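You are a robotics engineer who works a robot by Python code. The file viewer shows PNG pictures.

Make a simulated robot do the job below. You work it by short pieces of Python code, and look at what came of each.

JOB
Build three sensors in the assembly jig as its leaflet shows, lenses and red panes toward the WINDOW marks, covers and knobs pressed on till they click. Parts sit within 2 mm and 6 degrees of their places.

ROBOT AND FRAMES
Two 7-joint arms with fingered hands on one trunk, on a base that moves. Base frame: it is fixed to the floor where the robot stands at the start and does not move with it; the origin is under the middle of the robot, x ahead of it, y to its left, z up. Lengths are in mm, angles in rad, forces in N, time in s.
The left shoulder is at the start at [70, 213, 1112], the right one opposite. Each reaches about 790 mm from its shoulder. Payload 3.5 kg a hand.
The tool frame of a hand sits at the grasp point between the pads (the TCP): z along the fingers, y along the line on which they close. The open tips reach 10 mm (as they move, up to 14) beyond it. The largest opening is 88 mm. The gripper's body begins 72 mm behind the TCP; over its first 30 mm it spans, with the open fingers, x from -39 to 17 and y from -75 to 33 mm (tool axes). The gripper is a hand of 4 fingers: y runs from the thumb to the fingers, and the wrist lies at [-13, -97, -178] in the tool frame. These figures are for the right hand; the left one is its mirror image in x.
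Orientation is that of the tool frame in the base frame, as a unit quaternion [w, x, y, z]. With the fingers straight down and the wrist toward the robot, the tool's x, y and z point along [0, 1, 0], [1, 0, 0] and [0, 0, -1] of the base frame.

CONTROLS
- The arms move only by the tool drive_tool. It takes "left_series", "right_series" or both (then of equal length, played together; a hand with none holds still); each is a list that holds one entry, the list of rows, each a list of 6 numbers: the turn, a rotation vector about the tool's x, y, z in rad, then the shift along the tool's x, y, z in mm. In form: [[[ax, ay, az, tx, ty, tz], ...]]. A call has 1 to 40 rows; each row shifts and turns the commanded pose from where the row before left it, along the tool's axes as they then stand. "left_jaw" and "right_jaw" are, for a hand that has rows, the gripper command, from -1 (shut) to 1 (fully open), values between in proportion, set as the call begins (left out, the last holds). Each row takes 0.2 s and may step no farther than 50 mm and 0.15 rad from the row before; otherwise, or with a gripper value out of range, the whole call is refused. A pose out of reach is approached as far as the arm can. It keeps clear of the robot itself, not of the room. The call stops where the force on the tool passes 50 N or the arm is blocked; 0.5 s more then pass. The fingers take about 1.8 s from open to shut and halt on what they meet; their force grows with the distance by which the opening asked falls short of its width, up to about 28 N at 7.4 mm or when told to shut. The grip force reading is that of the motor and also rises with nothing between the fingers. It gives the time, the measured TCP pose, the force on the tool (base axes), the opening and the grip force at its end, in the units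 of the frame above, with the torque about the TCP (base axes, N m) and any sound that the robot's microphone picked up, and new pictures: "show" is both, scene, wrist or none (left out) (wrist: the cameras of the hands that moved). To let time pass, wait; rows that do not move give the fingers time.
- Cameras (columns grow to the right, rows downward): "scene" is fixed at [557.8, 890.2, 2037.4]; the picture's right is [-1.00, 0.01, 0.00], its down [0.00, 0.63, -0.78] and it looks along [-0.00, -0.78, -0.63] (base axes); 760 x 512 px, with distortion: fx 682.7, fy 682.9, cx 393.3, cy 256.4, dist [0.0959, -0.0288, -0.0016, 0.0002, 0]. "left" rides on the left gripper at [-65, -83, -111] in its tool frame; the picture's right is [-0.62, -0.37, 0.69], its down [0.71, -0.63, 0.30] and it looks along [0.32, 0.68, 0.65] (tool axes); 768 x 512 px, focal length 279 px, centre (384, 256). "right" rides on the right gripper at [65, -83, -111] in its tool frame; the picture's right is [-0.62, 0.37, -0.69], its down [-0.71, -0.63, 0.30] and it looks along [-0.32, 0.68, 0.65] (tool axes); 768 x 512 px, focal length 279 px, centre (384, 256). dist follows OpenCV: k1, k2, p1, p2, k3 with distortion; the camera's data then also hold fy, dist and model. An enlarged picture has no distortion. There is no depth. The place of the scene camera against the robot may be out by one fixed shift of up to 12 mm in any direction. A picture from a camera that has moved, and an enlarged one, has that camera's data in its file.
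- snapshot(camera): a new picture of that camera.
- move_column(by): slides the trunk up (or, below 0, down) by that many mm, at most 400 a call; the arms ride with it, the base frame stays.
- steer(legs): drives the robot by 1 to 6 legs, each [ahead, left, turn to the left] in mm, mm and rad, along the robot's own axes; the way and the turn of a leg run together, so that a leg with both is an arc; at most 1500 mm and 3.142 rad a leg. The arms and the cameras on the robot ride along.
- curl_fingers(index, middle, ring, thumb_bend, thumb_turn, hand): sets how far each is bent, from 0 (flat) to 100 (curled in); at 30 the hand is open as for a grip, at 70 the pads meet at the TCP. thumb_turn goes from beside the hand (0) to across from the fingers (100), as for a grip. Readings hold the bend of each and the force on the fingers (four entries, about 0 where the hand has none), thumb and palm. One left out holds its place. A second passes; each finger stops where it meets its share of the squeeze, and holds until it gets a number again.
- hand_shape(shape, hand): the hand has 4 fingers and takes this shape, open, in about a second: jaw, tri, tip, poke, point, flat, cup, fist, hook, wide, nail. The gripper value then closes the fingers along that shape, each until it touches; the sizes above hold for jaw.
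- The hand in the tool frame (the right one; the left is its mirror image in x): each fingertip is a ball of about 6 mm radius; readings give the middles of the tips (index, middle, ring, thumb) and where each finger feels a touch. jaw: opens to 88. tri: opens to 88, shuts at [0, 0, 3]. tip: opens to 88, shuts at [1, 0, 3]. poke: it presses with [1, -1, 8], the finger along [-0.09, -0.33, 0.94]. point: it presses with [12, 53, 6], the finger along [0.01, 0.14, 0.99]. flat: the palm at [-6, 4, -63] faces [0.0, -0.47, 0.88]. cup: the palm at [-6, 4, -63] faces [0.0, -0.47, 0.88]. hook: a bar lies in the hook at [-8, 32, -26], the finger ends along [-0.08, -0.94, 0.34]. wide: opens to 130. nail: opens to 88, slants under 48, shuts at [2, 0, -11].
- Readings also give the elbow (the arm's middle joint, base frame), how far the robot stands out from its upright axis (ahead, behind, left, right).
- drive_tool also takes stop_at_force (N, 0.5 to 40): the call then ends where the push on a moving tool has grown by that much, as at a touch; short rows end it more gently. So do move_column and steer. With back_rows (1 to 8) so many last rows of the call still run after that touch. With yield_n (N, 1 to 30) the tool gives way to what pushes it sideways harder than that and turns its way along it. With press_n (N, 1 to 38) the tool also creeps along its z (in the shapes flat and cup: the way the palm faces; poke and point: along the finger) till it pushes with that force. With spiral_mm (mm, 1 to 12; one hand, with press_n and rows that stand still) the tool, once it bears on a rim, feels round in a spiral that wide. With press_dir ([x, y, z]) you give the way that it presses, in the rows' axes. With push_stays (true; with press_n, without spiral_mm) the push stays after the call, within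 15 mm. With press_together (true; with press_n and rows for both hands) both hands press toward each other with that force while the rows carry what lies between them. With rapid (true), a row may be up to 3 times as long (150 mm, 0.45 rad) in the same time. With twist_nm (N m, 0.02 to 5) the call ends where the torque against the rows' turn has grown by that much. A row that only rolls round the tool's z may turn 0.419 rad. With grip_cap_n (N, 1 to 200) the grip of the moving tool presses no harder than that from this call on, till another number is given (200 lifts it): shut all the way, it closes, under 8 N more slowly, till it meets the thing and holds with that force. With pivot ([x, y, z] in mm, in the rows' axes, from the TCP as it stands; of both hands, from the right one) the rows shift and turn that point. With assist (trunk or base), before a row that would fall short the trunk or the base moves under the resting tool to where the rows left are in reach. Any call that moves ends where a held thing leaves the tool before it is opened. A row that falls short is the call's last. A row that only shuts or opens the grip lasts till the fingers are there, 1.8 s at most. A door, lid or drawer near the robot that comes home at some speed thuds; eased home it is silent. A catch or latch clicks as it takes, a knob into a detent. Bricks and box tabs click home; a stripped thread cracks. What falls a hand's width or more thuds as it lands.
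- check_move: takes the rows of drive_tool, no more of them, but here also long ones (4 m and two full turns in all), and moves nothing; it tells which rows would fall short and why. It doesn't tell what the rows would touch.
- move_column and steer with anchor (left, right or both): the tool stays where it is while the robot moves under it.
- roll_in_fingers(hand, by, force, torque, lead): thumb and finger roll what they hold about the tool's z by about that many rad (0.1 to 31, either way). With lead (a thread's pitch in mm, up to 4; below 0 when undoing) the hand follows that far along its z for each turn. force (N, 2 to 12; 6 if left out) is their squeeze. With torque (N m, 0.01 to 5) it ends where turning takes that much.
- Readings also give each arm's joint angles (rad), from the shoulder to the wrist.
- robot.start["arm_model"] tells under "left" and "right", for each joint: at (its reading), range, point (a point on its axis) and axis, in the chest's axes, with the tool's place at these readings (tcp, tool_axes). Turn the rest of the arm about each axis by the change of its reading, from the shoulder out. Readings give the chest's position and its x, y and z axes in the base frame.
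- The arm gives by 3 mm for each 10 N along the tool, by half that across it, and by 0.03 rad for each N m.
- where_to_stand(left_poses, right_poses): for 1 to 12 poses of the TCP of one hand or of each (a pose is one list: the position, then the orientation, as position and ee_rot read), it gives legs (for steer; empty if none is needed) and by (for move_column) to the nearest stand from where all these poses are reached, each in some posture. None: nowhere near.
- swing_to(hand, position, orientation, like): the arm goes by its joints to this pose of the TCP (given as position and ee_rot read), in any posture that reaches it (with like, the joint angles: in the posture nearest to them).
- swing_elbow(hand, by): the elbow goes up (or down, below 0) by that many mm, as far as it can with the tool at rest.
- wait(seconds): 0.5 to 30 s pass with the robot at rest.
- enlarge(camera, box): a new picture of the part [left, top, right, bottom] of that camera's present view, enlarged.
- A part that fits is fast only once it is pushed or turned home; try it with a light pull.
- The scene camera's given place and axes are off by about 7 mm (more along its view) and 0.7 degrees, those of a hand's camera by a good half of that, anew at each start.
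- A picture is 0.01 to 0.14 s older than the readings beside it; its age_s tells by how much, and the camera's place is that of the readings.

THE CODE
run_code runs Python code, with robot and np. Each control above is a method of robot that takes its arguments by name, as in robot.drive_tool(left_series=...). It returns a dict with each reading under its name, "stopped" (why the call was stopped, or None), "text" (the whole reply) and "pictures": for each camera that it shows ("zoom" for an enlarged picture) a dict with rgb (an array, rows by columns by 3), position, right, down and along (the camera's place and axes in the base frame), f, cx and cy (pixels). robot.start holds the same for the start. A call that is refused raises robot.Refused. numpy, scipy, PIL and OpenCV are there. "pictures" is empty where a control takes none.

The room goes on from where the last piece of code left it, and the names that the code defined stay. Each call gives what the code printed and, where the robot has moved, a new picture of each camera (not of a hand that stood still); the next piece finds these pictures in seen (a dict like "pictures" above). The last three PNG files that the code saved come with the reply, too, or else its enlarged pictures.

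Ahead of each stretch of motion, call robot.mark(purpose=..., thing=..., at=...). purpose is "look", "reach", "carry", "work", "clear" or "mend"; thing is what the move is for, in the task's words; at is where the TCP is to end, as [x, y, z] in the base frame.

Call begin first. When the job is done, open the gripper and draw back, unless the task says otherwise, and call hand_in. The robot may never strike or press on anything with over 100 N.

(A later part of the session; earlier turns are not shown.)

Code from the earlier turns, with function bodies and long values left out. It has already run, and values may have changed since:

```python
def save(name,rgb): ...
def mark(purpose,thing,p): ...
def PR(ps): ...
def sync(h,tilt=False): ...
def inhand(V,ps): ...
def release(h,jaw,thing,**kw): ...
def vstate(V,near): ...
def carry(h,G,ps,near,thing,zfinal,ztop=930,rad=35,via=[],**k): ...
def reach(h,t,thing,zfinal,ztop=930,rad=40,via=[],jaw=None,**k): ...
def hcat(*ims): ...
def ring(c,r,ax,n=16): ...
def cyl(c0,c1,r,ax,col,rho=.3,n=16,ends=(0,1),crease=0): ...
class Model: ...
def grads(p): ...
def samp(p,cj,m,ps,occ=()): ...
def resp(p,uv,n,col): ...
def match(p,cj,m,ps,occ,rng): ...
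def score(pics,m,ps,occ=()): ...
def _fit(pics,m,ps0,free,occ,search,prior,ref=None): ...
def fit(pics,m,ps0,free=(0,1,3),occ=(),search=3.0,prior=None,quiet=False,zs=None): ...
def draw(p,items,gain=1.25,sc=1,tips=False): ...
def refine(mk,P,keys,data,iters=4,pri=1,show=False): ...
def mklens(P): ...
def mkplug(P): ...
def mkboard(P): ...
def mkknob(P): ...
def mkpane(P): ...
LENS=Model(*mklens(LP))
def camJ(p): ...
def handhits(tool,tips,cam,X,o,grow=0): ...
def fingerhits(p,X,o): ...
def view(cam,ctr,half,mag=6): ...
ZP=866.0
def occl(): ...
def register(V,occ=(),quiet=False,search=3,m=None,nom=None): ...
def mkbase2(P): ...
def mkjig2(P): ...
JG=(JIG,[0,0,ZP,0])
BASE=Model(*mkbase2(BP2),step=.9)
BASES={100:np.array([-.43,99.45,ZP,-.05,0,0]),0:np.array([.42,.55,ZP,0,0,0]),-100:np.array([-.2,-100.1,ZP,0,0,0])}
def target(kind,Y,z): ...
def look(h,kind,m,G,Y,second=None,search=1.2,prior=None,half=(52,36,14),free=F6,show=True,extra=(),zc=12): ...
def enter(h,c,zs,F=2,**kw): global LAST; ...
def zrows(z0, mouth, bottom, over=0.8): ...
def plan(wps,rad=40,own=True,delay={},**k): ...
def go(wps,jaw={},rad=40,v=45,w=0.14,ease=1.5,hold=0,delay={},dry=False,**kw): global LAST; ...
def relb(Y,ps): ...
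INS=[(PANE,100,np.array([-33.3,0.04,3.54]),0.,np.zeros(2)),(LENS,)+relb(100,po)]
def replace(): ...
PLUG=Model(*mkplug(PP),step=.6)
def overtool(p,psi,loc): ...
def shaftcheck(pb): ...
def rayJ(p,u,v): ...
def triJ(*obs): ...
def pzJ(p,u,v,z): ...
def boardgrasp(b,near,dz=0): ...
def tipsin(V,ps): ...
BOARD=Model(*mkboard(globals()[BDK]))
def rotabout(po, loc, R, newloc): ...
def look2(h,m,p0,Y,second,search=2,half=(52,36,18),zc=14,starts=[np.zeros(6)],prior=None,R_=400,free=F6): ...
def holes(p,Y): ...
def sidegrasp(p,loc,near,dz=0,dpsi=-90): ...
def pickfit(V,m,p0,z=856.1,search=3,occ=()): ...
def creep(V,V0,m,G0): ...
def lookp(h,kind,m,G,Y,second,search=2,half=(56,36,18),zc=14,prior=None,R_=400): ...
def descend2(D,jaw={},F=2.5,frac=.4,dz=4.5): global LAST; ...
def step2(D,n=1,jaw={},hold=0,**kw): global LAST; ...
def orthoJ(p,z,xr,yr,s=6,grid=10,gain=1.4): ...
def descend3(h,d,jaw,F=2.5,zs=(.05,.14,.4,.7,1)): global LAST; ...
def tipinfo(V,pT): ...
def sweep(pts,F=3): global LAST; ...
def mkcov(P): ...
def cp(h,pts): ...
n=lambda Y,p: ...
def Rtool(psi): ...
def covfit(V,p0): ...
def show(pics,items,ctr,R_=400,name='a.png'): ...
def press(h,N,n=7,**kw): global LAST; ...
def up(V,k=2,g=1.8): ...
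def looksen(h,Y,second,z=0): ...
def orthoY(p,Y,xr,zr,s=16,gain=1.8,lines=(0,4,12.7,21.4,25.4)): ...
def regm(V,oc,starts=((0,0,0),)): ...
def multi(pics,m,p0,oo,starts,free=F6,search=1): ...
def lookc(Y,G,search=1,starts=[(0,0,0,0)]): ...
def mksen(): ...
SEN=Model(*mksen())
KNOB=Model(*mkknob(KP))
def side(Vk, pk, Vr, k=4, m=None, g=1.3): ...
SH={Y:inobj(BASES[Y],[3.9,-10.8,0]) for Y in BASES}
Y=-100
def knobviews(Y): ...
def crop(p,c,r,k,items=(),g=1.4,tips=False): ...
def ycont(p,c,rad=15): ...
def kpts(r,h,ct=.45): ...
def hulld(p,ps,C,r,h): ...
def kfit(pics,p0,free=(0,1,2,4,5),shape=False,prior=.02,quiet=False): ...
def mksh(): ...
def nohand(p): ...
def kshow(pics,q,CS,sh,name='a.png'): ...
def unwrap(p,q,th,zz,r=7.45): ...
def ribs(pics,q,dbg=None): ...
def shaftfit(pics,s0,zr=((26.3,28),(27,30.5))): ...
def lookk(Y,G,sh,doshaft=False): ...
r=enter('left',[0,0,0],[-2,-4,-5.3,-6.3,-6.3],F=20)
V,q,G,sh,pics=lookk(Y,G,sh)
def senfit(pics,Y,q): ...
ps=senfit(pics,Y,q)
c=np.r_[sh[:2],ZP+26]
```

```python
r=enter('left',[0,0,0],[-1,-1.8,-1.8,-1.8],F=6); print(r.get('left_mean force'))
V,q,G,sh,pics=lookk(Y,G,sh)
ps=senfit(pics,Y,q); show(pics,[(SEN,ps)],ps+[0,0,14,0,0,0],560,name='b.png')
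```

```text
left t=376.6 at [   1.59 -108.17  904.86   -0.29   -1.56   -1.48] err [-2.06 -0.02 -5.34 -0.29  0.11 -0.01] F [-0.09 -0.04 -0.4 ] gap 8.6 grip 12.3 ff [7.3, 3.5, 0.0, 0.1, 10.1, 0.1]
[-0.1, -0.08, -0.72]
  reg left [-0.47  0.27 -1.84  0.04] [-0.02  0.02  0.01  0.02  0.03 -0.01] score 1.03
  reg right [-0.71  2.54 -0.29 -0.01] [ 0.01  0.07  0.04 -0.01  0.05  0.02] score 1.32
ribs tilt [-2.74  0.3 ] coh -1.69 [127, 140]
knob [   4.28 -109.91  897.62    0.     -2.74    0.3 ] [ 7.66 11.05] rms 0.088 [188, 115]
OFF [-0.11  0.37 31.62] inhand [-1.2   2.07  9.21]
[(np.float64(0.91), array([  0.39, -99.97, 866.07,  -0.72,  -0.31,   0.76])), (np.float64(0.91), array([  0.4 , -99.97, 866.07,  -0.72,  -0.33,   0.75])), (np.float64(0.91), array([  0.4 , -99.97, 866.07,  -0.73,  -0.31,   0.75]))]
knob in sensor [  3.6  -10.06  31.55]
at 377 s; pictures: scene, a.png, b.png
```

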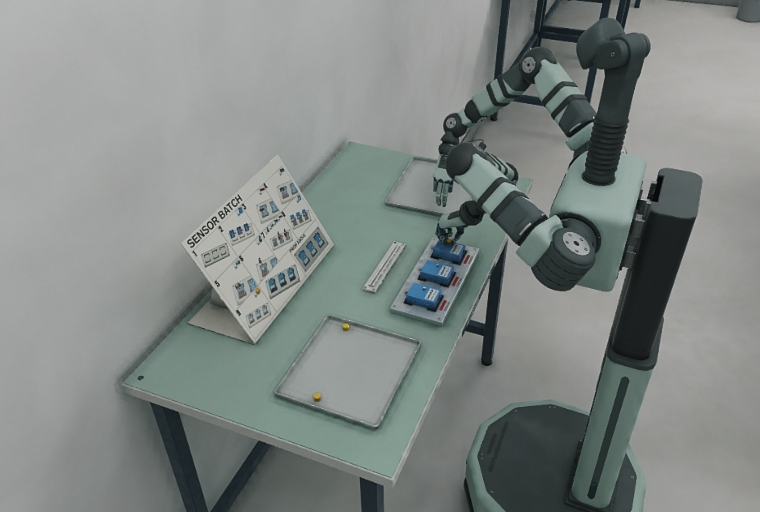

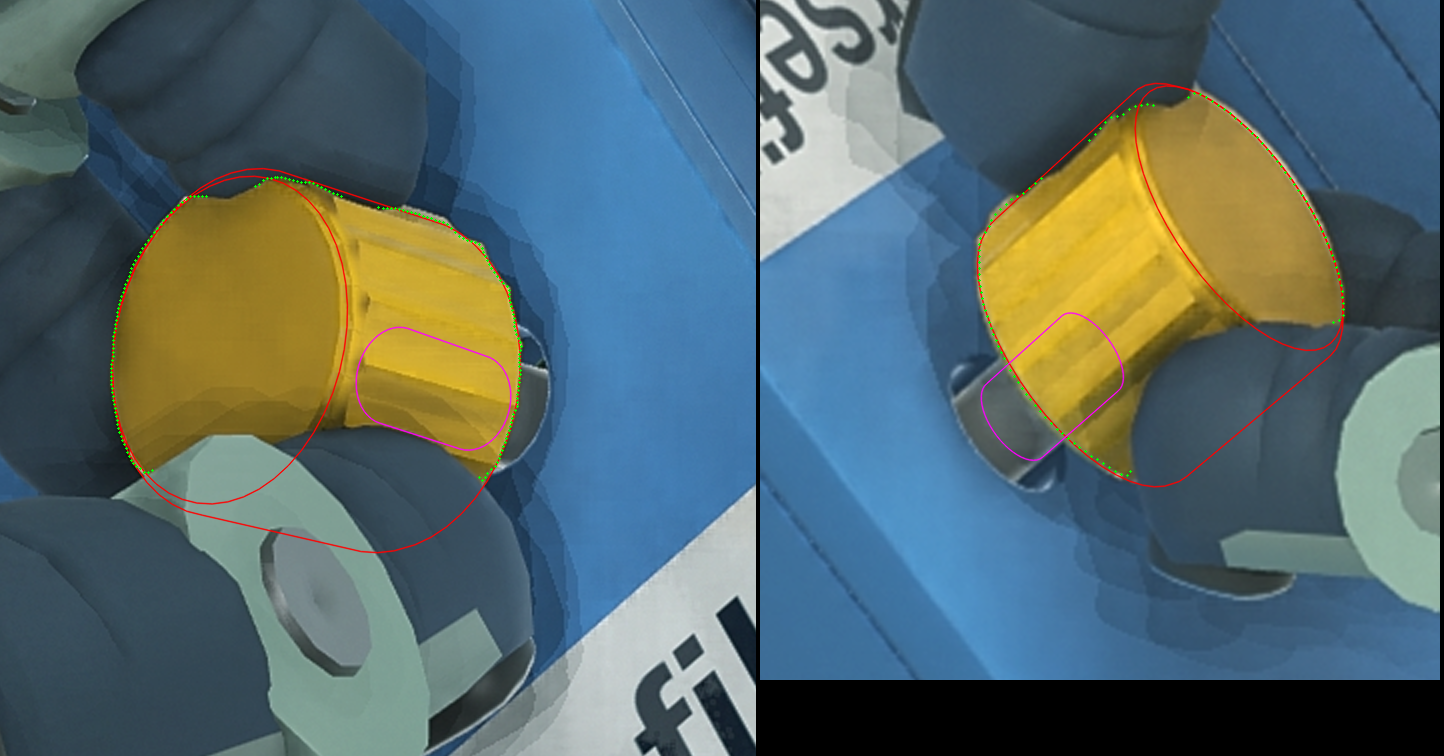

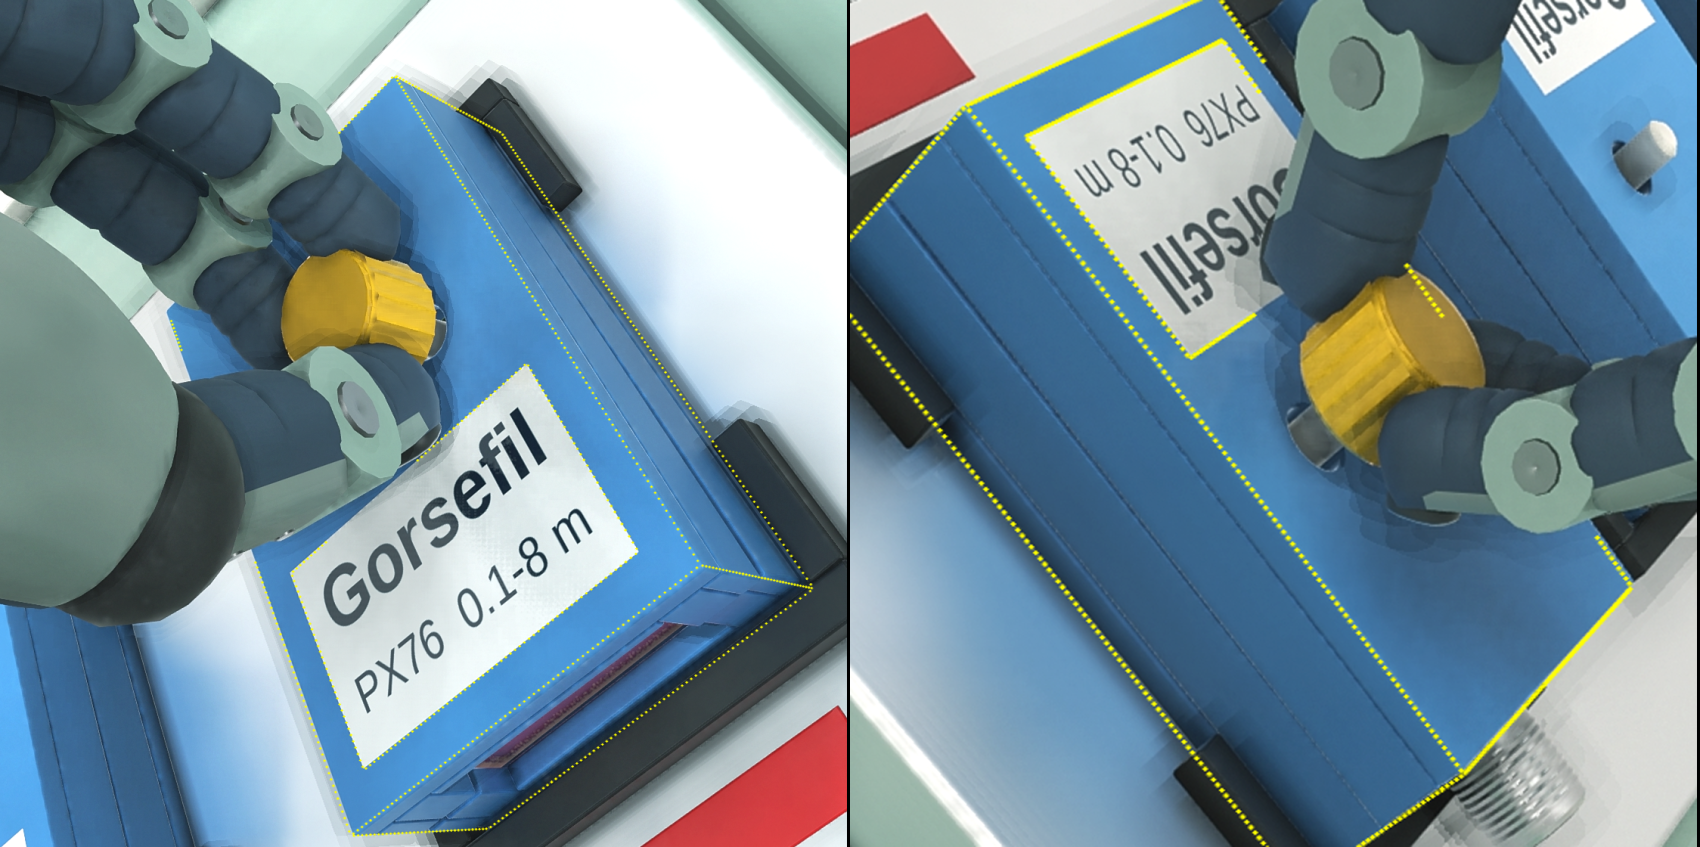

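```python
r=enter('left',[0,0,0],[1.2,2.4,3.6,4.6,5.4,6.1,6.7],F=4)
V,q,G,sh,pics=lookk(Y,G,sh)
```

```text
left t=378.8 at [   2.41 -109.17  901.87   -0.31   -1.69   -1.55] err [-1.25 -1.02 -1.63 -0.31 -0.01 -0.07] F [ 0.15 -1.67  0.8 ] gap 8.6 grip 12.8 ff [8.0, 3.8, 0.0, 0.1, 10.2, 0.1]
STOPPED stopped in row 7 (left hand): the force on th
  reg left [ 0.14 -0.4  -0.13  0.04] [ 0.02 -0.01  0.07 -0.01 -0.   -0.12] score 0.99
  reg right [-0.67  2.49 -0.23 -0.01] [ 0.02  0.08  0.05 -0.01  0.05  0.02] score 1.36
ribs tilt [ 0.08 -0.13] coh -1.62 [104, 142]
knob [   4.7  -109.92  893.06    0.      0.08   -0.13] [ 7.66 11.05] rms 0.089 [194, 118]
OFF [ 0.31  0.37 27.06] inhand [-0.9   2.2   8.95]
at 379 s; pictures: scene, left, a.png
```

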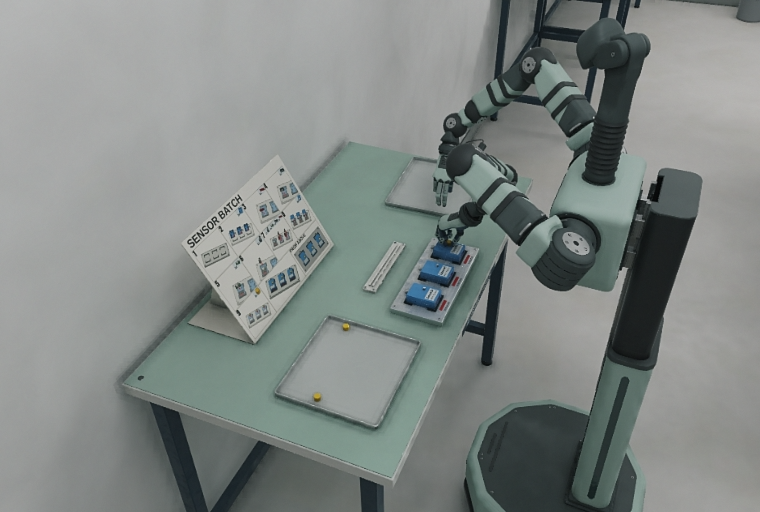

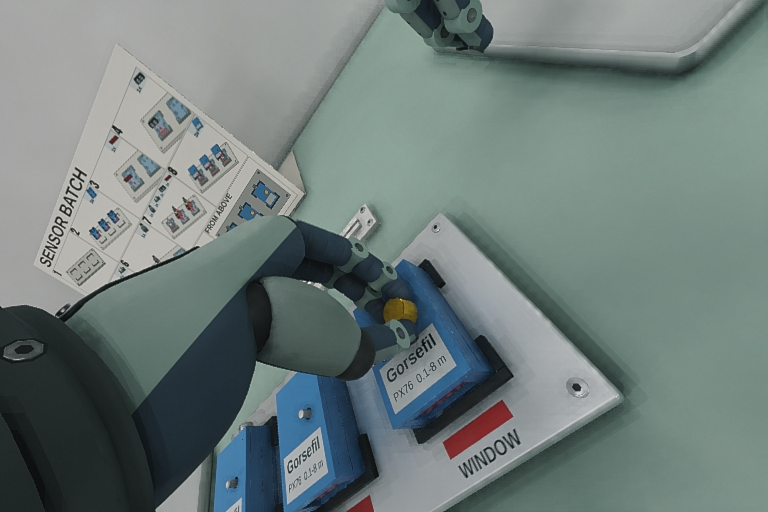

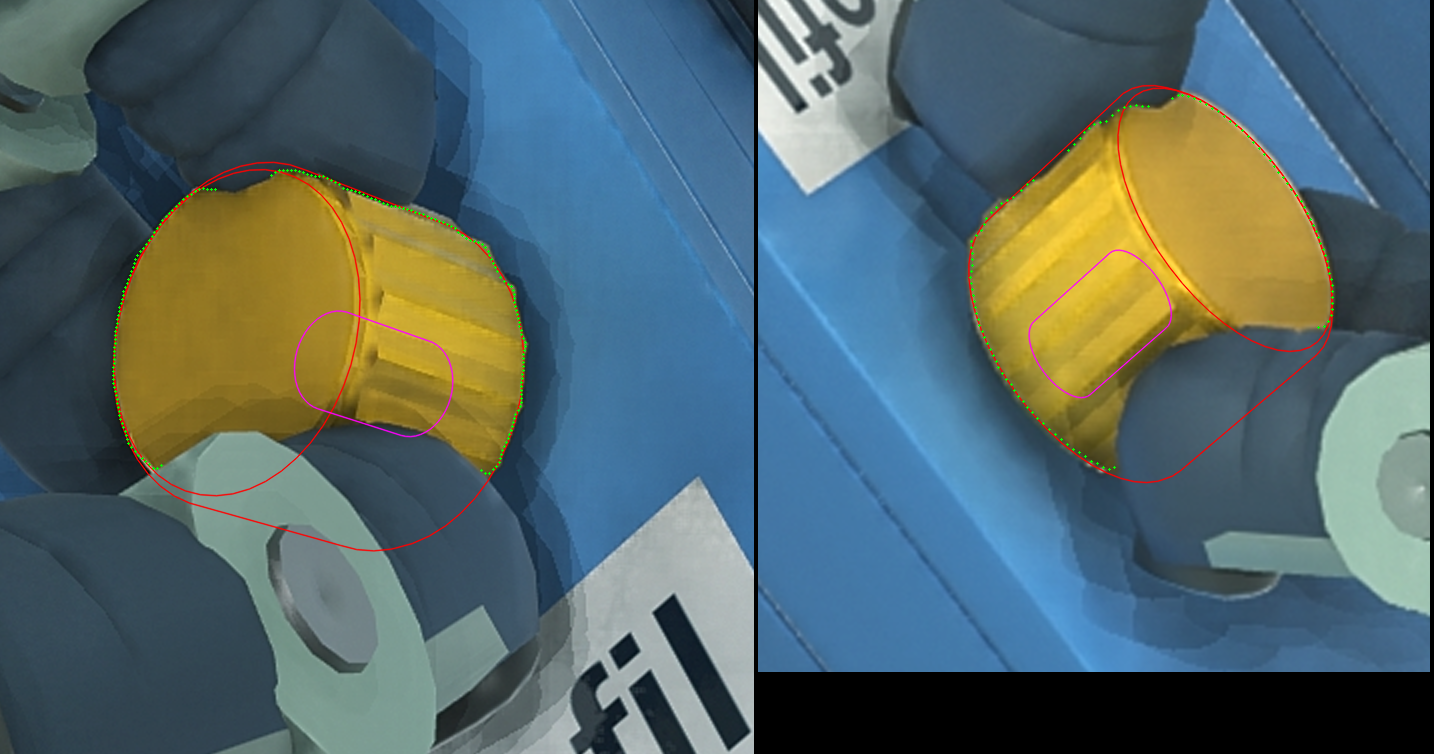

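```python
release('left',24,'knob',hold=2,grip_cap_n=8)
pics=knobviews(Y); q,CS=kfit(pics,q,free=(0,1,2),quiet=True); q=ribs(pics,q); q,CS=kfit(pics,q,free=(0,1,2)); kshow(pics,q,CS,None); ps=senfit(pics,Y,q)
assert abs(q[2]-ZP-27.05)<.5
KDONE={-100:q}; BASES[Y]=np.r_[ps[:2],ZP,ps[3],0,0]
gk=np.array([143.5,259,866.5,6,0,0.]); sync('left',True)
reach('left',gk+[0,0,19,0,0,0],'knob',gk[2],ztop=932,rad=20,hold=1)
Vk=view('left',[144,259,864],(26,22,16),6); pk,qk=pickfit(Vk,KNOB,[144,259,855.3,0,0,0],z=855.3,search=5); pk[3]=qk[3]=6; print(qk,vstate(Vk,6)); print(tipsin(Vk,qk))
save('b.png',draw(Vk,[(KNOB,pk)],1.4,tips=True))
```

```text
left t=380.9 at [   1.23 -109.4   902.33   -0.32   -1.54   -1.57] err [-2.42 -1.24 -1.17 -0.32  0.14 -0.1 ] F [-0.24  0.33  3.5 ] gap 25.7 grip 0.1 ff [0.0, 0.0, 0.1, 0.0, 3.4, 0.0]
  reg left [-0.24 -0.98 -0.08  0.04] [ 0.01 -0.02  0.04 -0.01 -0.02 -0.11] score 1.02
  reg right [-0.68  2.5  -0.3  -0.  ] [-0.01  0.07  0.07  0.01  0.05  0.03] score 1.25
ribs tilt [0.02 0.04] coh -1.53 [169, 177]
knob [   4.4  -110.15  893.18    0.      0.02    0.04] [ 7.66 11.05] rms 0.082 [278, 160]
[(np.float64(0.91), array([  0.17, -99.43, 866.15,  -0.62,   0.1 ,   0.61])), (np.float64(0.91), array([  0.17, -99.44, 866.15,  -0.62,   0.09,   0.61])), (np.float64(0.91), array([  0.17, -99.44, 866.15,  -0.62,   0.09,   0.61]))]
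knob in sensor [  4.06 -10.62  27.09]
left t=384.5 at [146.3  257.55 885.9    5.81  -0.04  -0.15] err [ 2.8  -1.45  0.4  -0.19 -0.04 -0.15] F [-0.01  0.54 -0.4 ] gap 24.1 grip 0.0 ff [0.0, 0.0, 0.0, 0.0, 0.1, 0.0]
fit [143.99 257.35 855.3  -66.26   0.     0.  ] score [0.73]
[142.95 257.64 855.3    6.     0.     0.  ] [146.3  257.55 885.9    5.81  -0.04  -0.15]
[[ 20.1   -7.4   27.53]
 [ 21.74   6.49  28.29]
 [ -2.34  21.1   77.74]
 [-15.88  -0.58  27.68]]
at 385 s; pictures: scene, left, a.png, b.png
```

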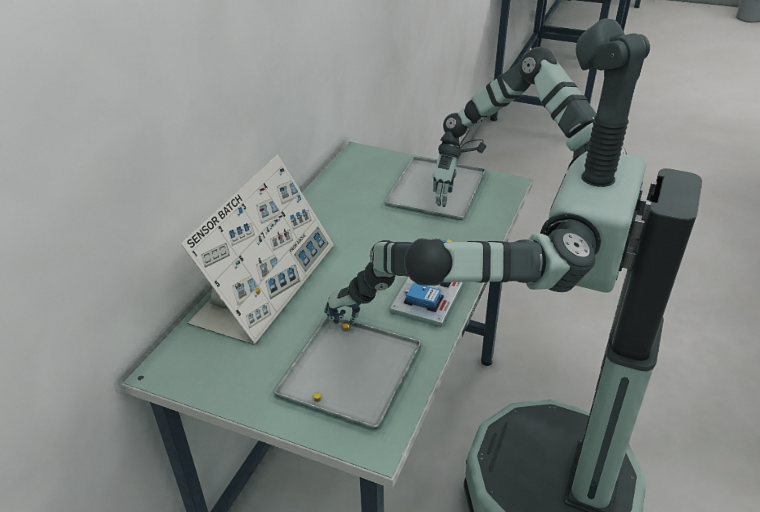

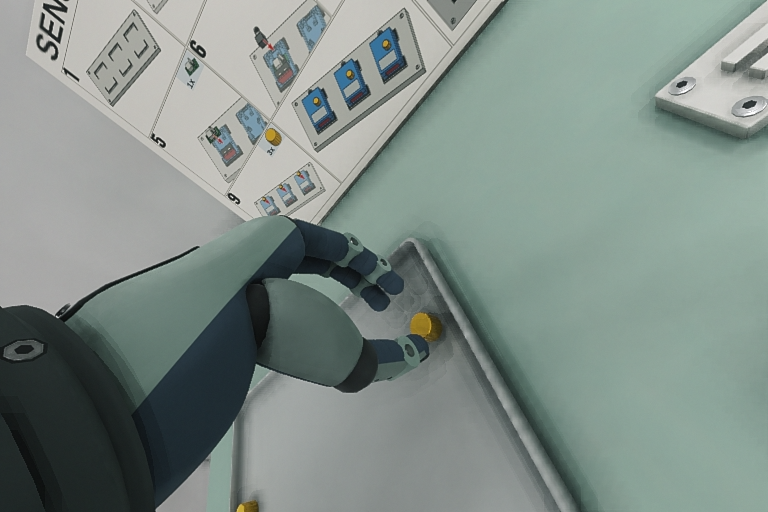

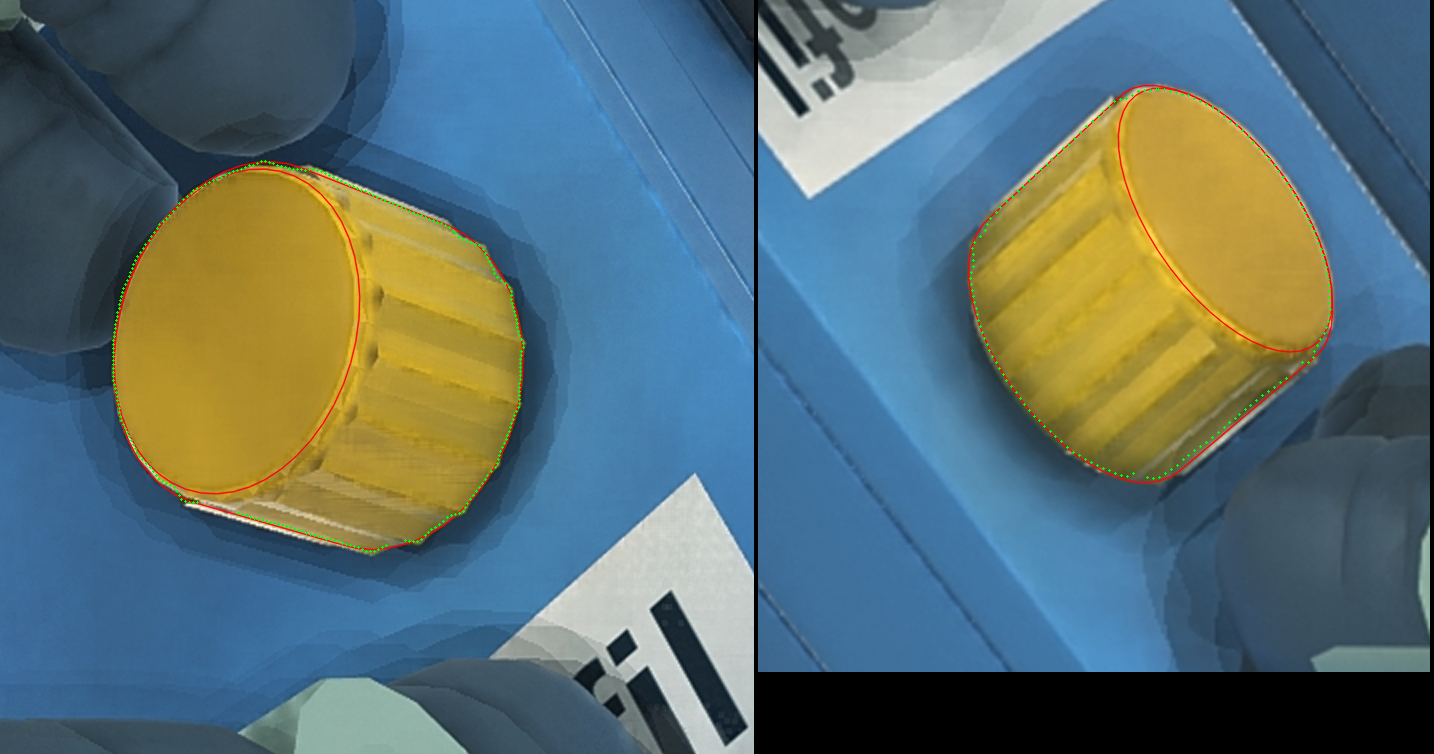

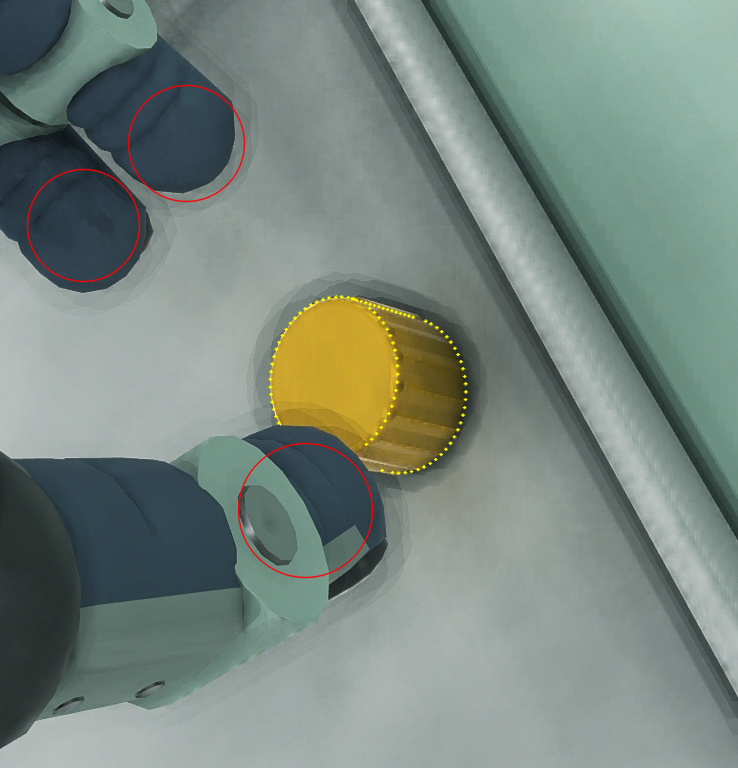

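```python
descend3('left',np.array([-3.5,.1,-19.4,0,0,0]),21,zs=(.08,.28,.55,.8,1))
Vk=view('left',[144,259,864],(26,22,16),6); pk,qk=pickfit(Vk,KNOB,pk,z=855.3,search=3); pk[3]=qk[3]=6; print(qk,vstate(Vk,6)); print(tipsin(Vk,qk))
q1,CS=kfit([Vk],pk,free=(0,1,2)); print(inhand(Vk,pk)[0],inhand(Vk,q1)[0])
save('b.png',draw(Vk,[(KNOB,pk)],1.4,tips=True))
```

```text
left t=385.9 at [141.58 258.26 864.55   5.91   0.06  -0.24] err [ 1.58 -0.84 -1.55 -0.09  0.06 -0.24] F [ 0.62 -0.72 -0.4 ] gap 21.7 grip 0.2 ff [0.1, 0.1, 0.0, 0.1, 0.1, 0.0]
None
fit [143.23 256.14 855.3  -84.44   0.     0.  ] score [0.59]
[142.19 256.43 855.3    6.     0.     0.  ] [141.58 258.26 864.55   5.91   0.06  -0.24]
[[ 15.27  -5.25   6.16]
 [ 16.59   9.35   6.3 ]
 [ -6.04  23.49  56.37]
 [-17.72   2.31   7.87]]
knob [144.5  257.29 854.01   0.     0.     0.  ] [ 7.66 11.05] rms 0.079 [286]
[-2.25  1.43  9.26] [-1.22  2.82 10.54]
at 386 s; pictures: scene, left, b.png
```

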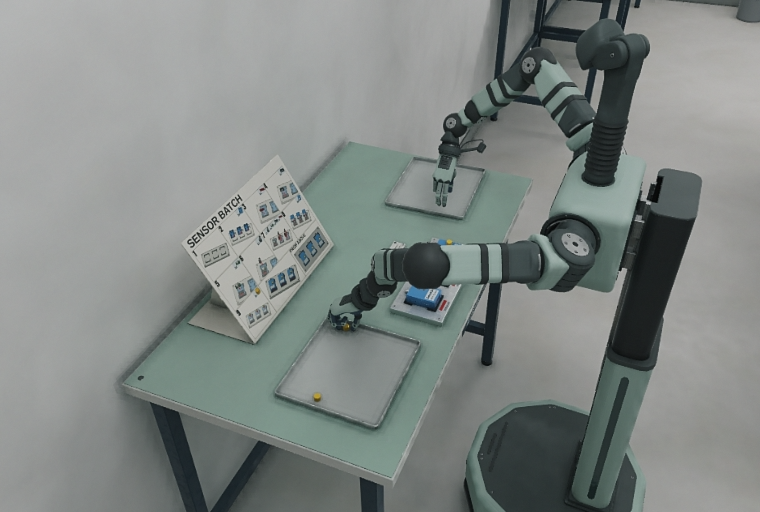

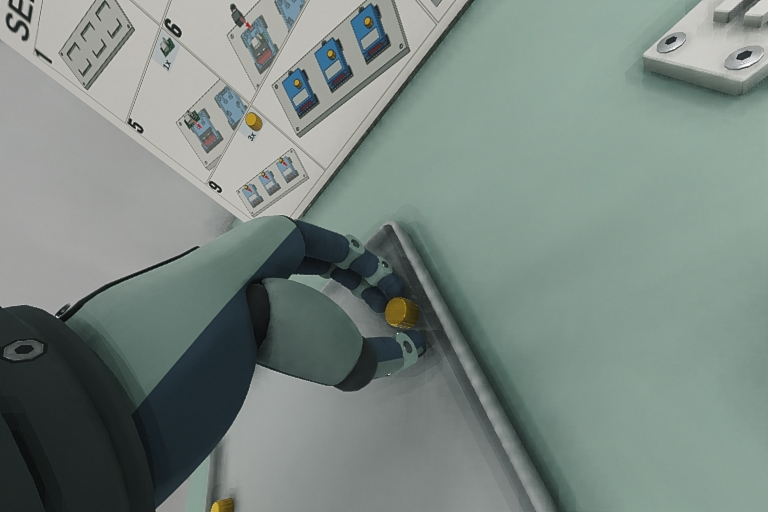

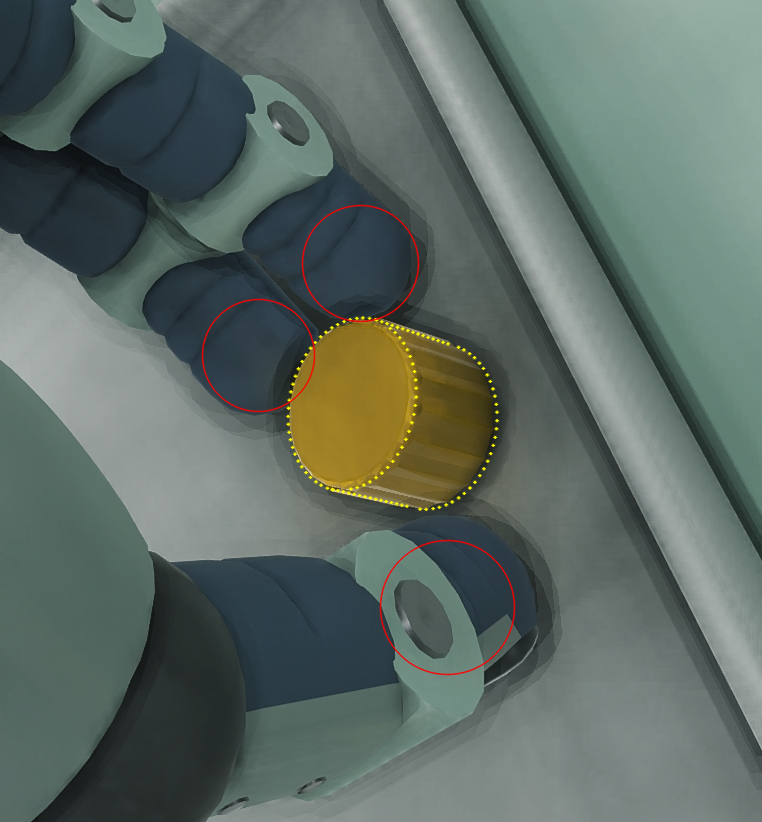

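```python
r=step2({'left':[0,-.6,.5]},jaw={'left':0},hold=4,grip_cap_n=8)
assert 7<r['left_finger_gap']<11.5 and min(r['left_finger forces'][:2])>1.5
Y=0; GK=(np.array([-1.1,1.9,10.]),Rtool(0).T)
tg=np.r_[SH[Y][:2]+[.3,.4],ZP+39.5,0,0,0]
carry('left',GK,tg,0,'knob',ZP+27,ztop=935,rad=18,hold=2)
V,q,G,sh,pics=lookk(Y,GK,np.r_[SH[Y],0,0,0],doshaft=True)
```

```text
left t=387.7 at [141.29 257.41 867.24   5.88   0.02  -0.03] err [ 1.29 -1.09  0.64 -0.12  0.02 -0.03] F [0.33 0.24 0.  ] gap 9.4 grip 8.3 ff [3.6, 3.3, 0.0, 0.1, 6.6, 0.0]
   [[-7.3, 9.2, 2.4], [8.0, 8.1, 3.4], [21.5, -5.0, -52.3], [-0.2, -11.1, 2.1]] [[-5.0, 7.0, 3.0], [5.6, 6.5, 2.9], None, [-0.1, -7.3, 1.6]]
left t=391.2 at [  2.72  -8.25 914.16   0.08   0.14   0.22] err [ 0.91  0.82 -1.34  0.08  0.14  0.22] F [-0.02 -0.22  0.1 ] gap 7.7 grip 7.7 ff [3.5, 3.5, 0.0, 0.0, 6.2, 0.1]
  reg left [-0.33 -0.21 -0.06 -0.03] [ 0.01  0.02 -0.04  0.01  0.07 -0.06] score 1.03
  reg right [-1.42  1.23  0.84 -0.03] [-0.    0.06 -0.04 -0.01  0.03  0.02] score 1.36
ribs tilt [0.72 0.08] coh -1.67 [98, 139]
knob [  4.27  -7.3  903.19   0.     0.72   0.08] [ 7.66 11.05] rms 0.115 [189, 89]
shaft [  3.34 -10.96] widths [np.float64(5.01), np.float64(5.07)] res [ 0.26 -0.07]
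OFF [ 0.93  3.66 37.19] inhand [ 0.68  1.22 11.07]
at 391 s; pictures: scene, left, a.png
```

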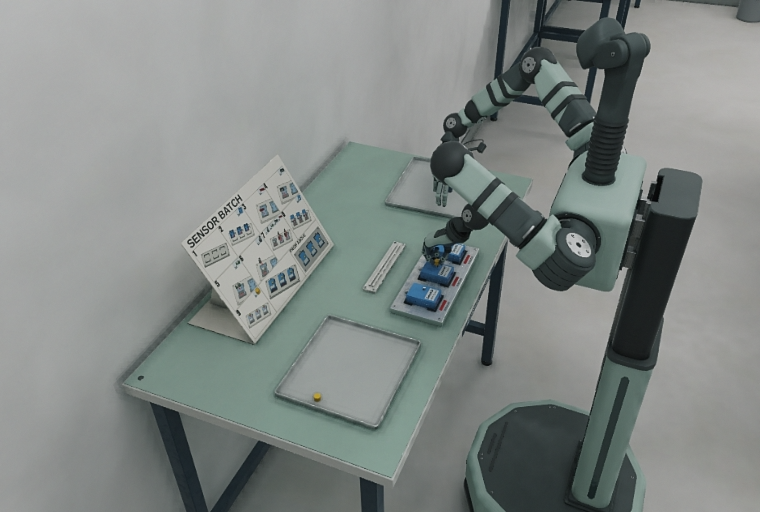

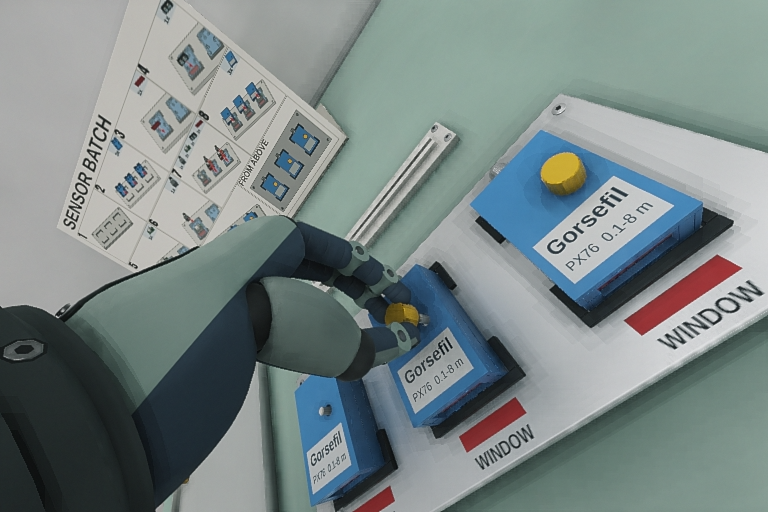

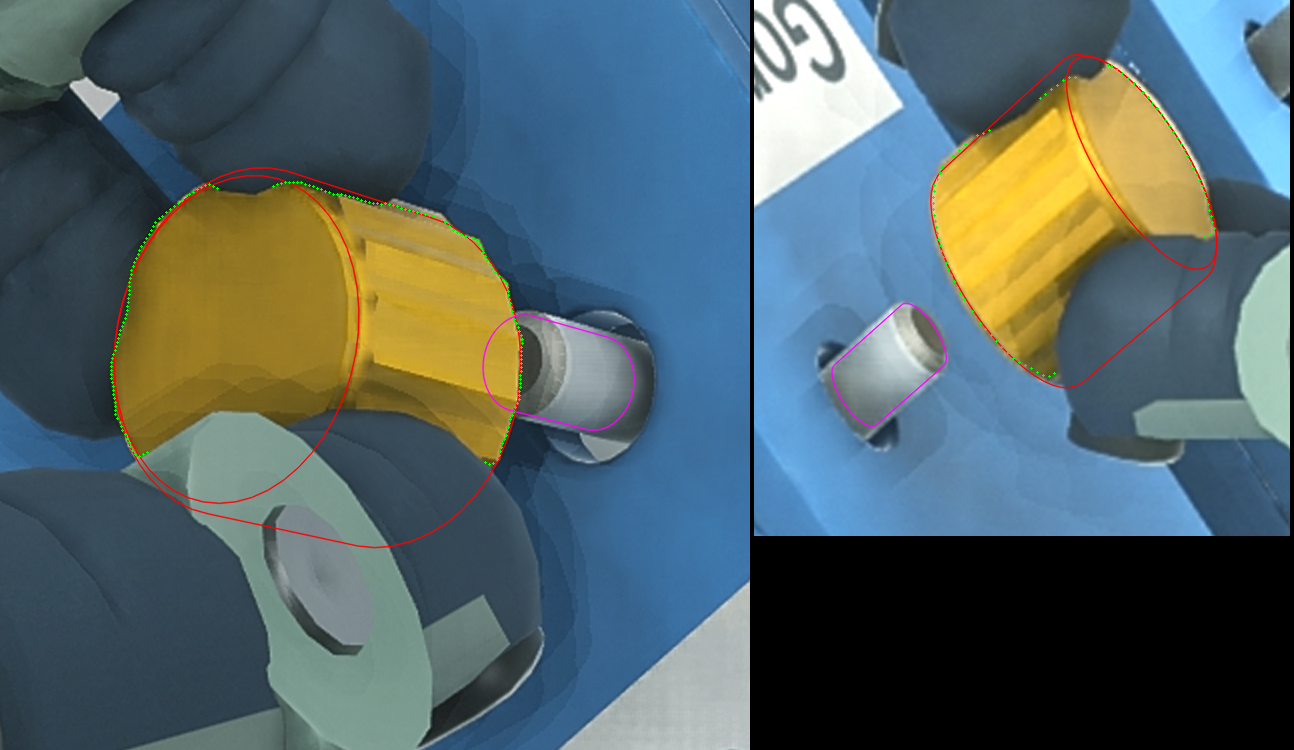

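```python
enter('left',[-.7,-3.0,0],[.3,1.6,2.6,2.6])
V,q,G,sh,pics=lookk(Y,G,sh)
```

```text
left t=392.2 at [  1.92 -11.1  911.13   0.16   0.04   0.17] err [ 0.81  0.97 -1.77  0.16  0.04  0.17] F [-0.19  0.46 -0.2 ] gap 7.7 grip 8.4 ff [3.4, 3.5, 0.0, 0.1, 6.2, 0.1]
  reg left [-0.03 -0.46 -0.08  0.04] [ 0.01  0.01  0.04  0.    0.04 -0.13] score 1.03
  reg right [-1.42  1.14  0.78 -0.03] [-0.01  0.11 -0.04 -0.    0.03 -0.  ] score 1.33
ribs tilt [0.55 0.27] coh -1.65 [98, 138]
knob [  3.25  -9.9  900.11   0.     0.55   0.27] [ 7.66 11.05] rms 0.114 [189, 89]
OFF [-0.09  1.06 34.11] inhand [ 0.69  1.25 11.07]
at 392 s; pictures: scene, left, a.png
```

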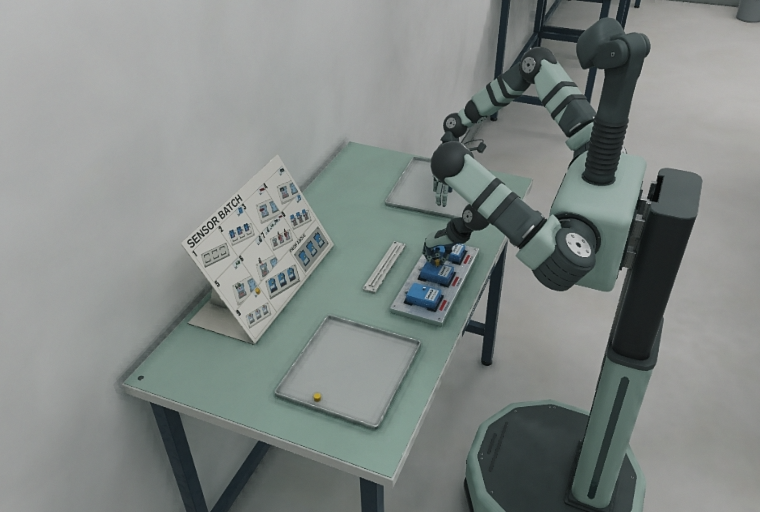

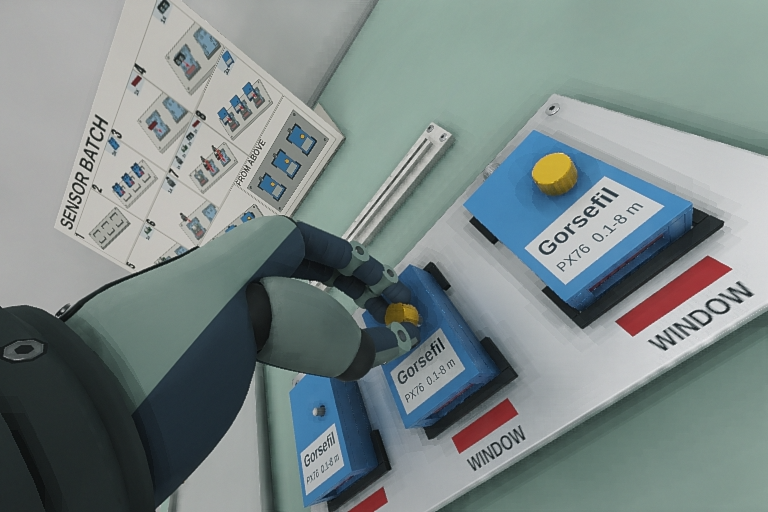

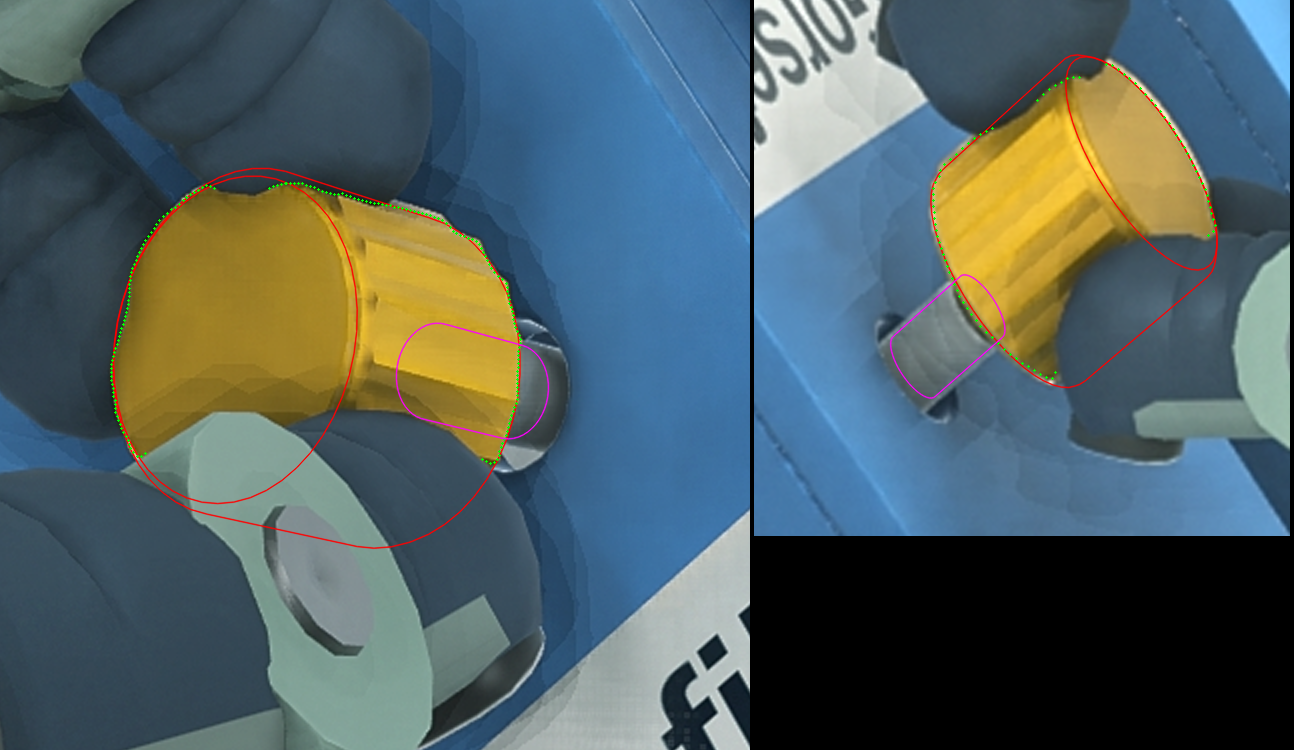

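```python
mark('work','knob',np.r_[sh[:2],ZP+38])
r=enter('left',[.05,-.95,0],[0,.3,.9,1.6,2.4,3.3,4.3,5.3,6.2,7,7.8,8.6],F=4)
V,q,G,sh,pics=lookk(Y,G,sh)
```

```text
left t=394.9 at [  1.99 -11.78 903.57   0.07  -0.03   0.2 ] err [ 0.82  1.25 -0.73  0.07 -0.03  0.2 ] F [ 1.02 -0.12  3.  ] gap 7.8 grip 7.7 ff [3.9, 4.0, 0.1, 0.0, 6.6, 0.0]
heard: snap
  reg left [ 0.05 -0.3   0.14 -0.05] [ 0.   -0.    0.07 -0.    0.01 -0.13] score 1.02
  reg right [-1.39  1.08  0.84 -0.03] [-0.    0.06 -0.02 -0.01  0.02 -0.  ] score 1.34
ribs tilt [0.39 0.07] coh -1.69 [95, 136]
knob [  3.29 -10.89 892.88   0.     0.39   0.07] [ 7.66 11.05] rms 0.100 [191, 84]
OFF [-0.05  0.06 26.88] inhand [ 0.53  1.28 10.48]
at 395 s; pictures: scene, left, a.png
```

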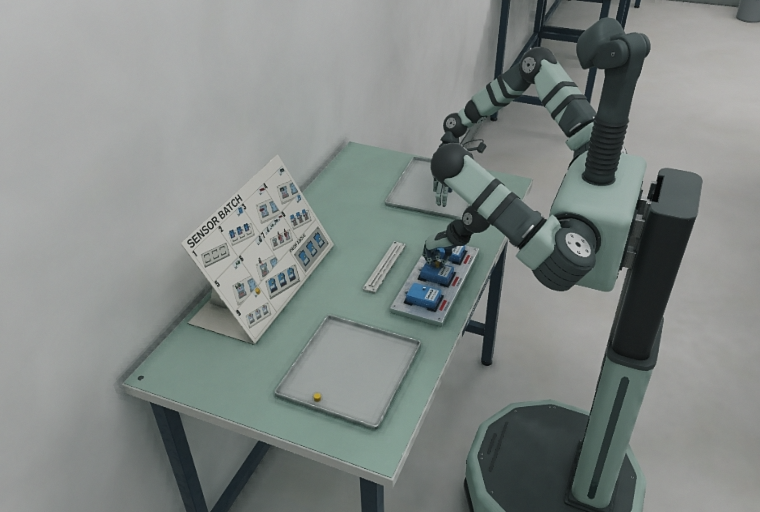

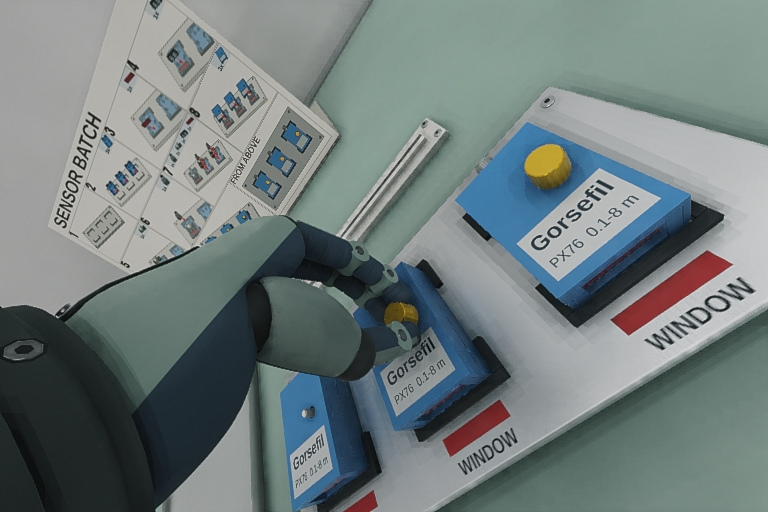

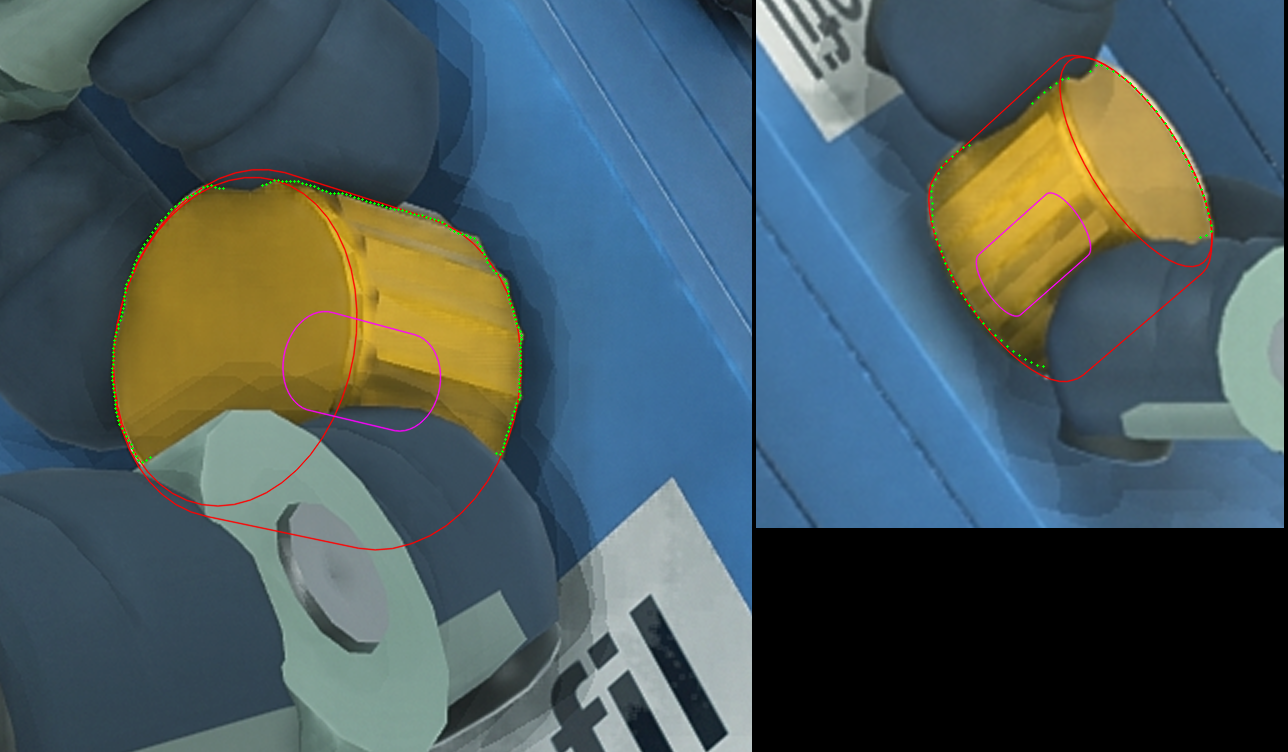

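```python
r=enter('left',[0,0,0],[-2,-4,-5.7,-6.8,-7.2,-7.2,-7.2],F=10); print(r.get('left_mean force'))
V,q,G,sh,pics=lookk(Y,G,sh)
ps=senfit(pics,Y,q)
```

```text
left t=396.4 at [  0.73 -12.94 909.77   0.09   0.01   0.16] err [-0.43  0.08 -1.73  0.09  0.01  0.16] F [ 0.65  0.27 -0.8 ] gap 8.0 grip 8.2 ff [4.7, 4.6, 0.0, 0.0, 6.6, 0.0]
[0.77, -0.08, -0.8]
  reg left [-0.81 -0.83 -0.2  -0.02] [ 0.01  0.01  0.04  0.    0.04 -0.14] score 1.07
  reg right [-1.43  1.18  0.77 -0.02] [-0.    0.08 -0.03 -0.01  0.03  0.01] score 1.33
ribs tilt [-0.73 -0.96] coh -1.63 [101, 141]
knob [  2.91 -11.28 898.73   0.    -0.73  -0.96] [ 7.66 11.05] rms 0.111 [176, 91]
OFF [-0.43 -0.32 32.73] inhand [ 0.78  1.31 11.21]
[(np.float64(0.93), array([ -0.43,  -0.46, 867.52,  -0.38,  -0.32,  -0.01])), (np.float64(0.93), array([ -0.43,  -0.46, 867.53,  -0.38,  -0.31,  -0.01])), (np.float64(0.93), array([ -0.43,  -0.46, 867.53,  -0.38,  -0.31,  -0.01]))]
knob in sensor [  3.42 -10.97  31.14]
at 396 s; pictures: scene, left, a.png
```

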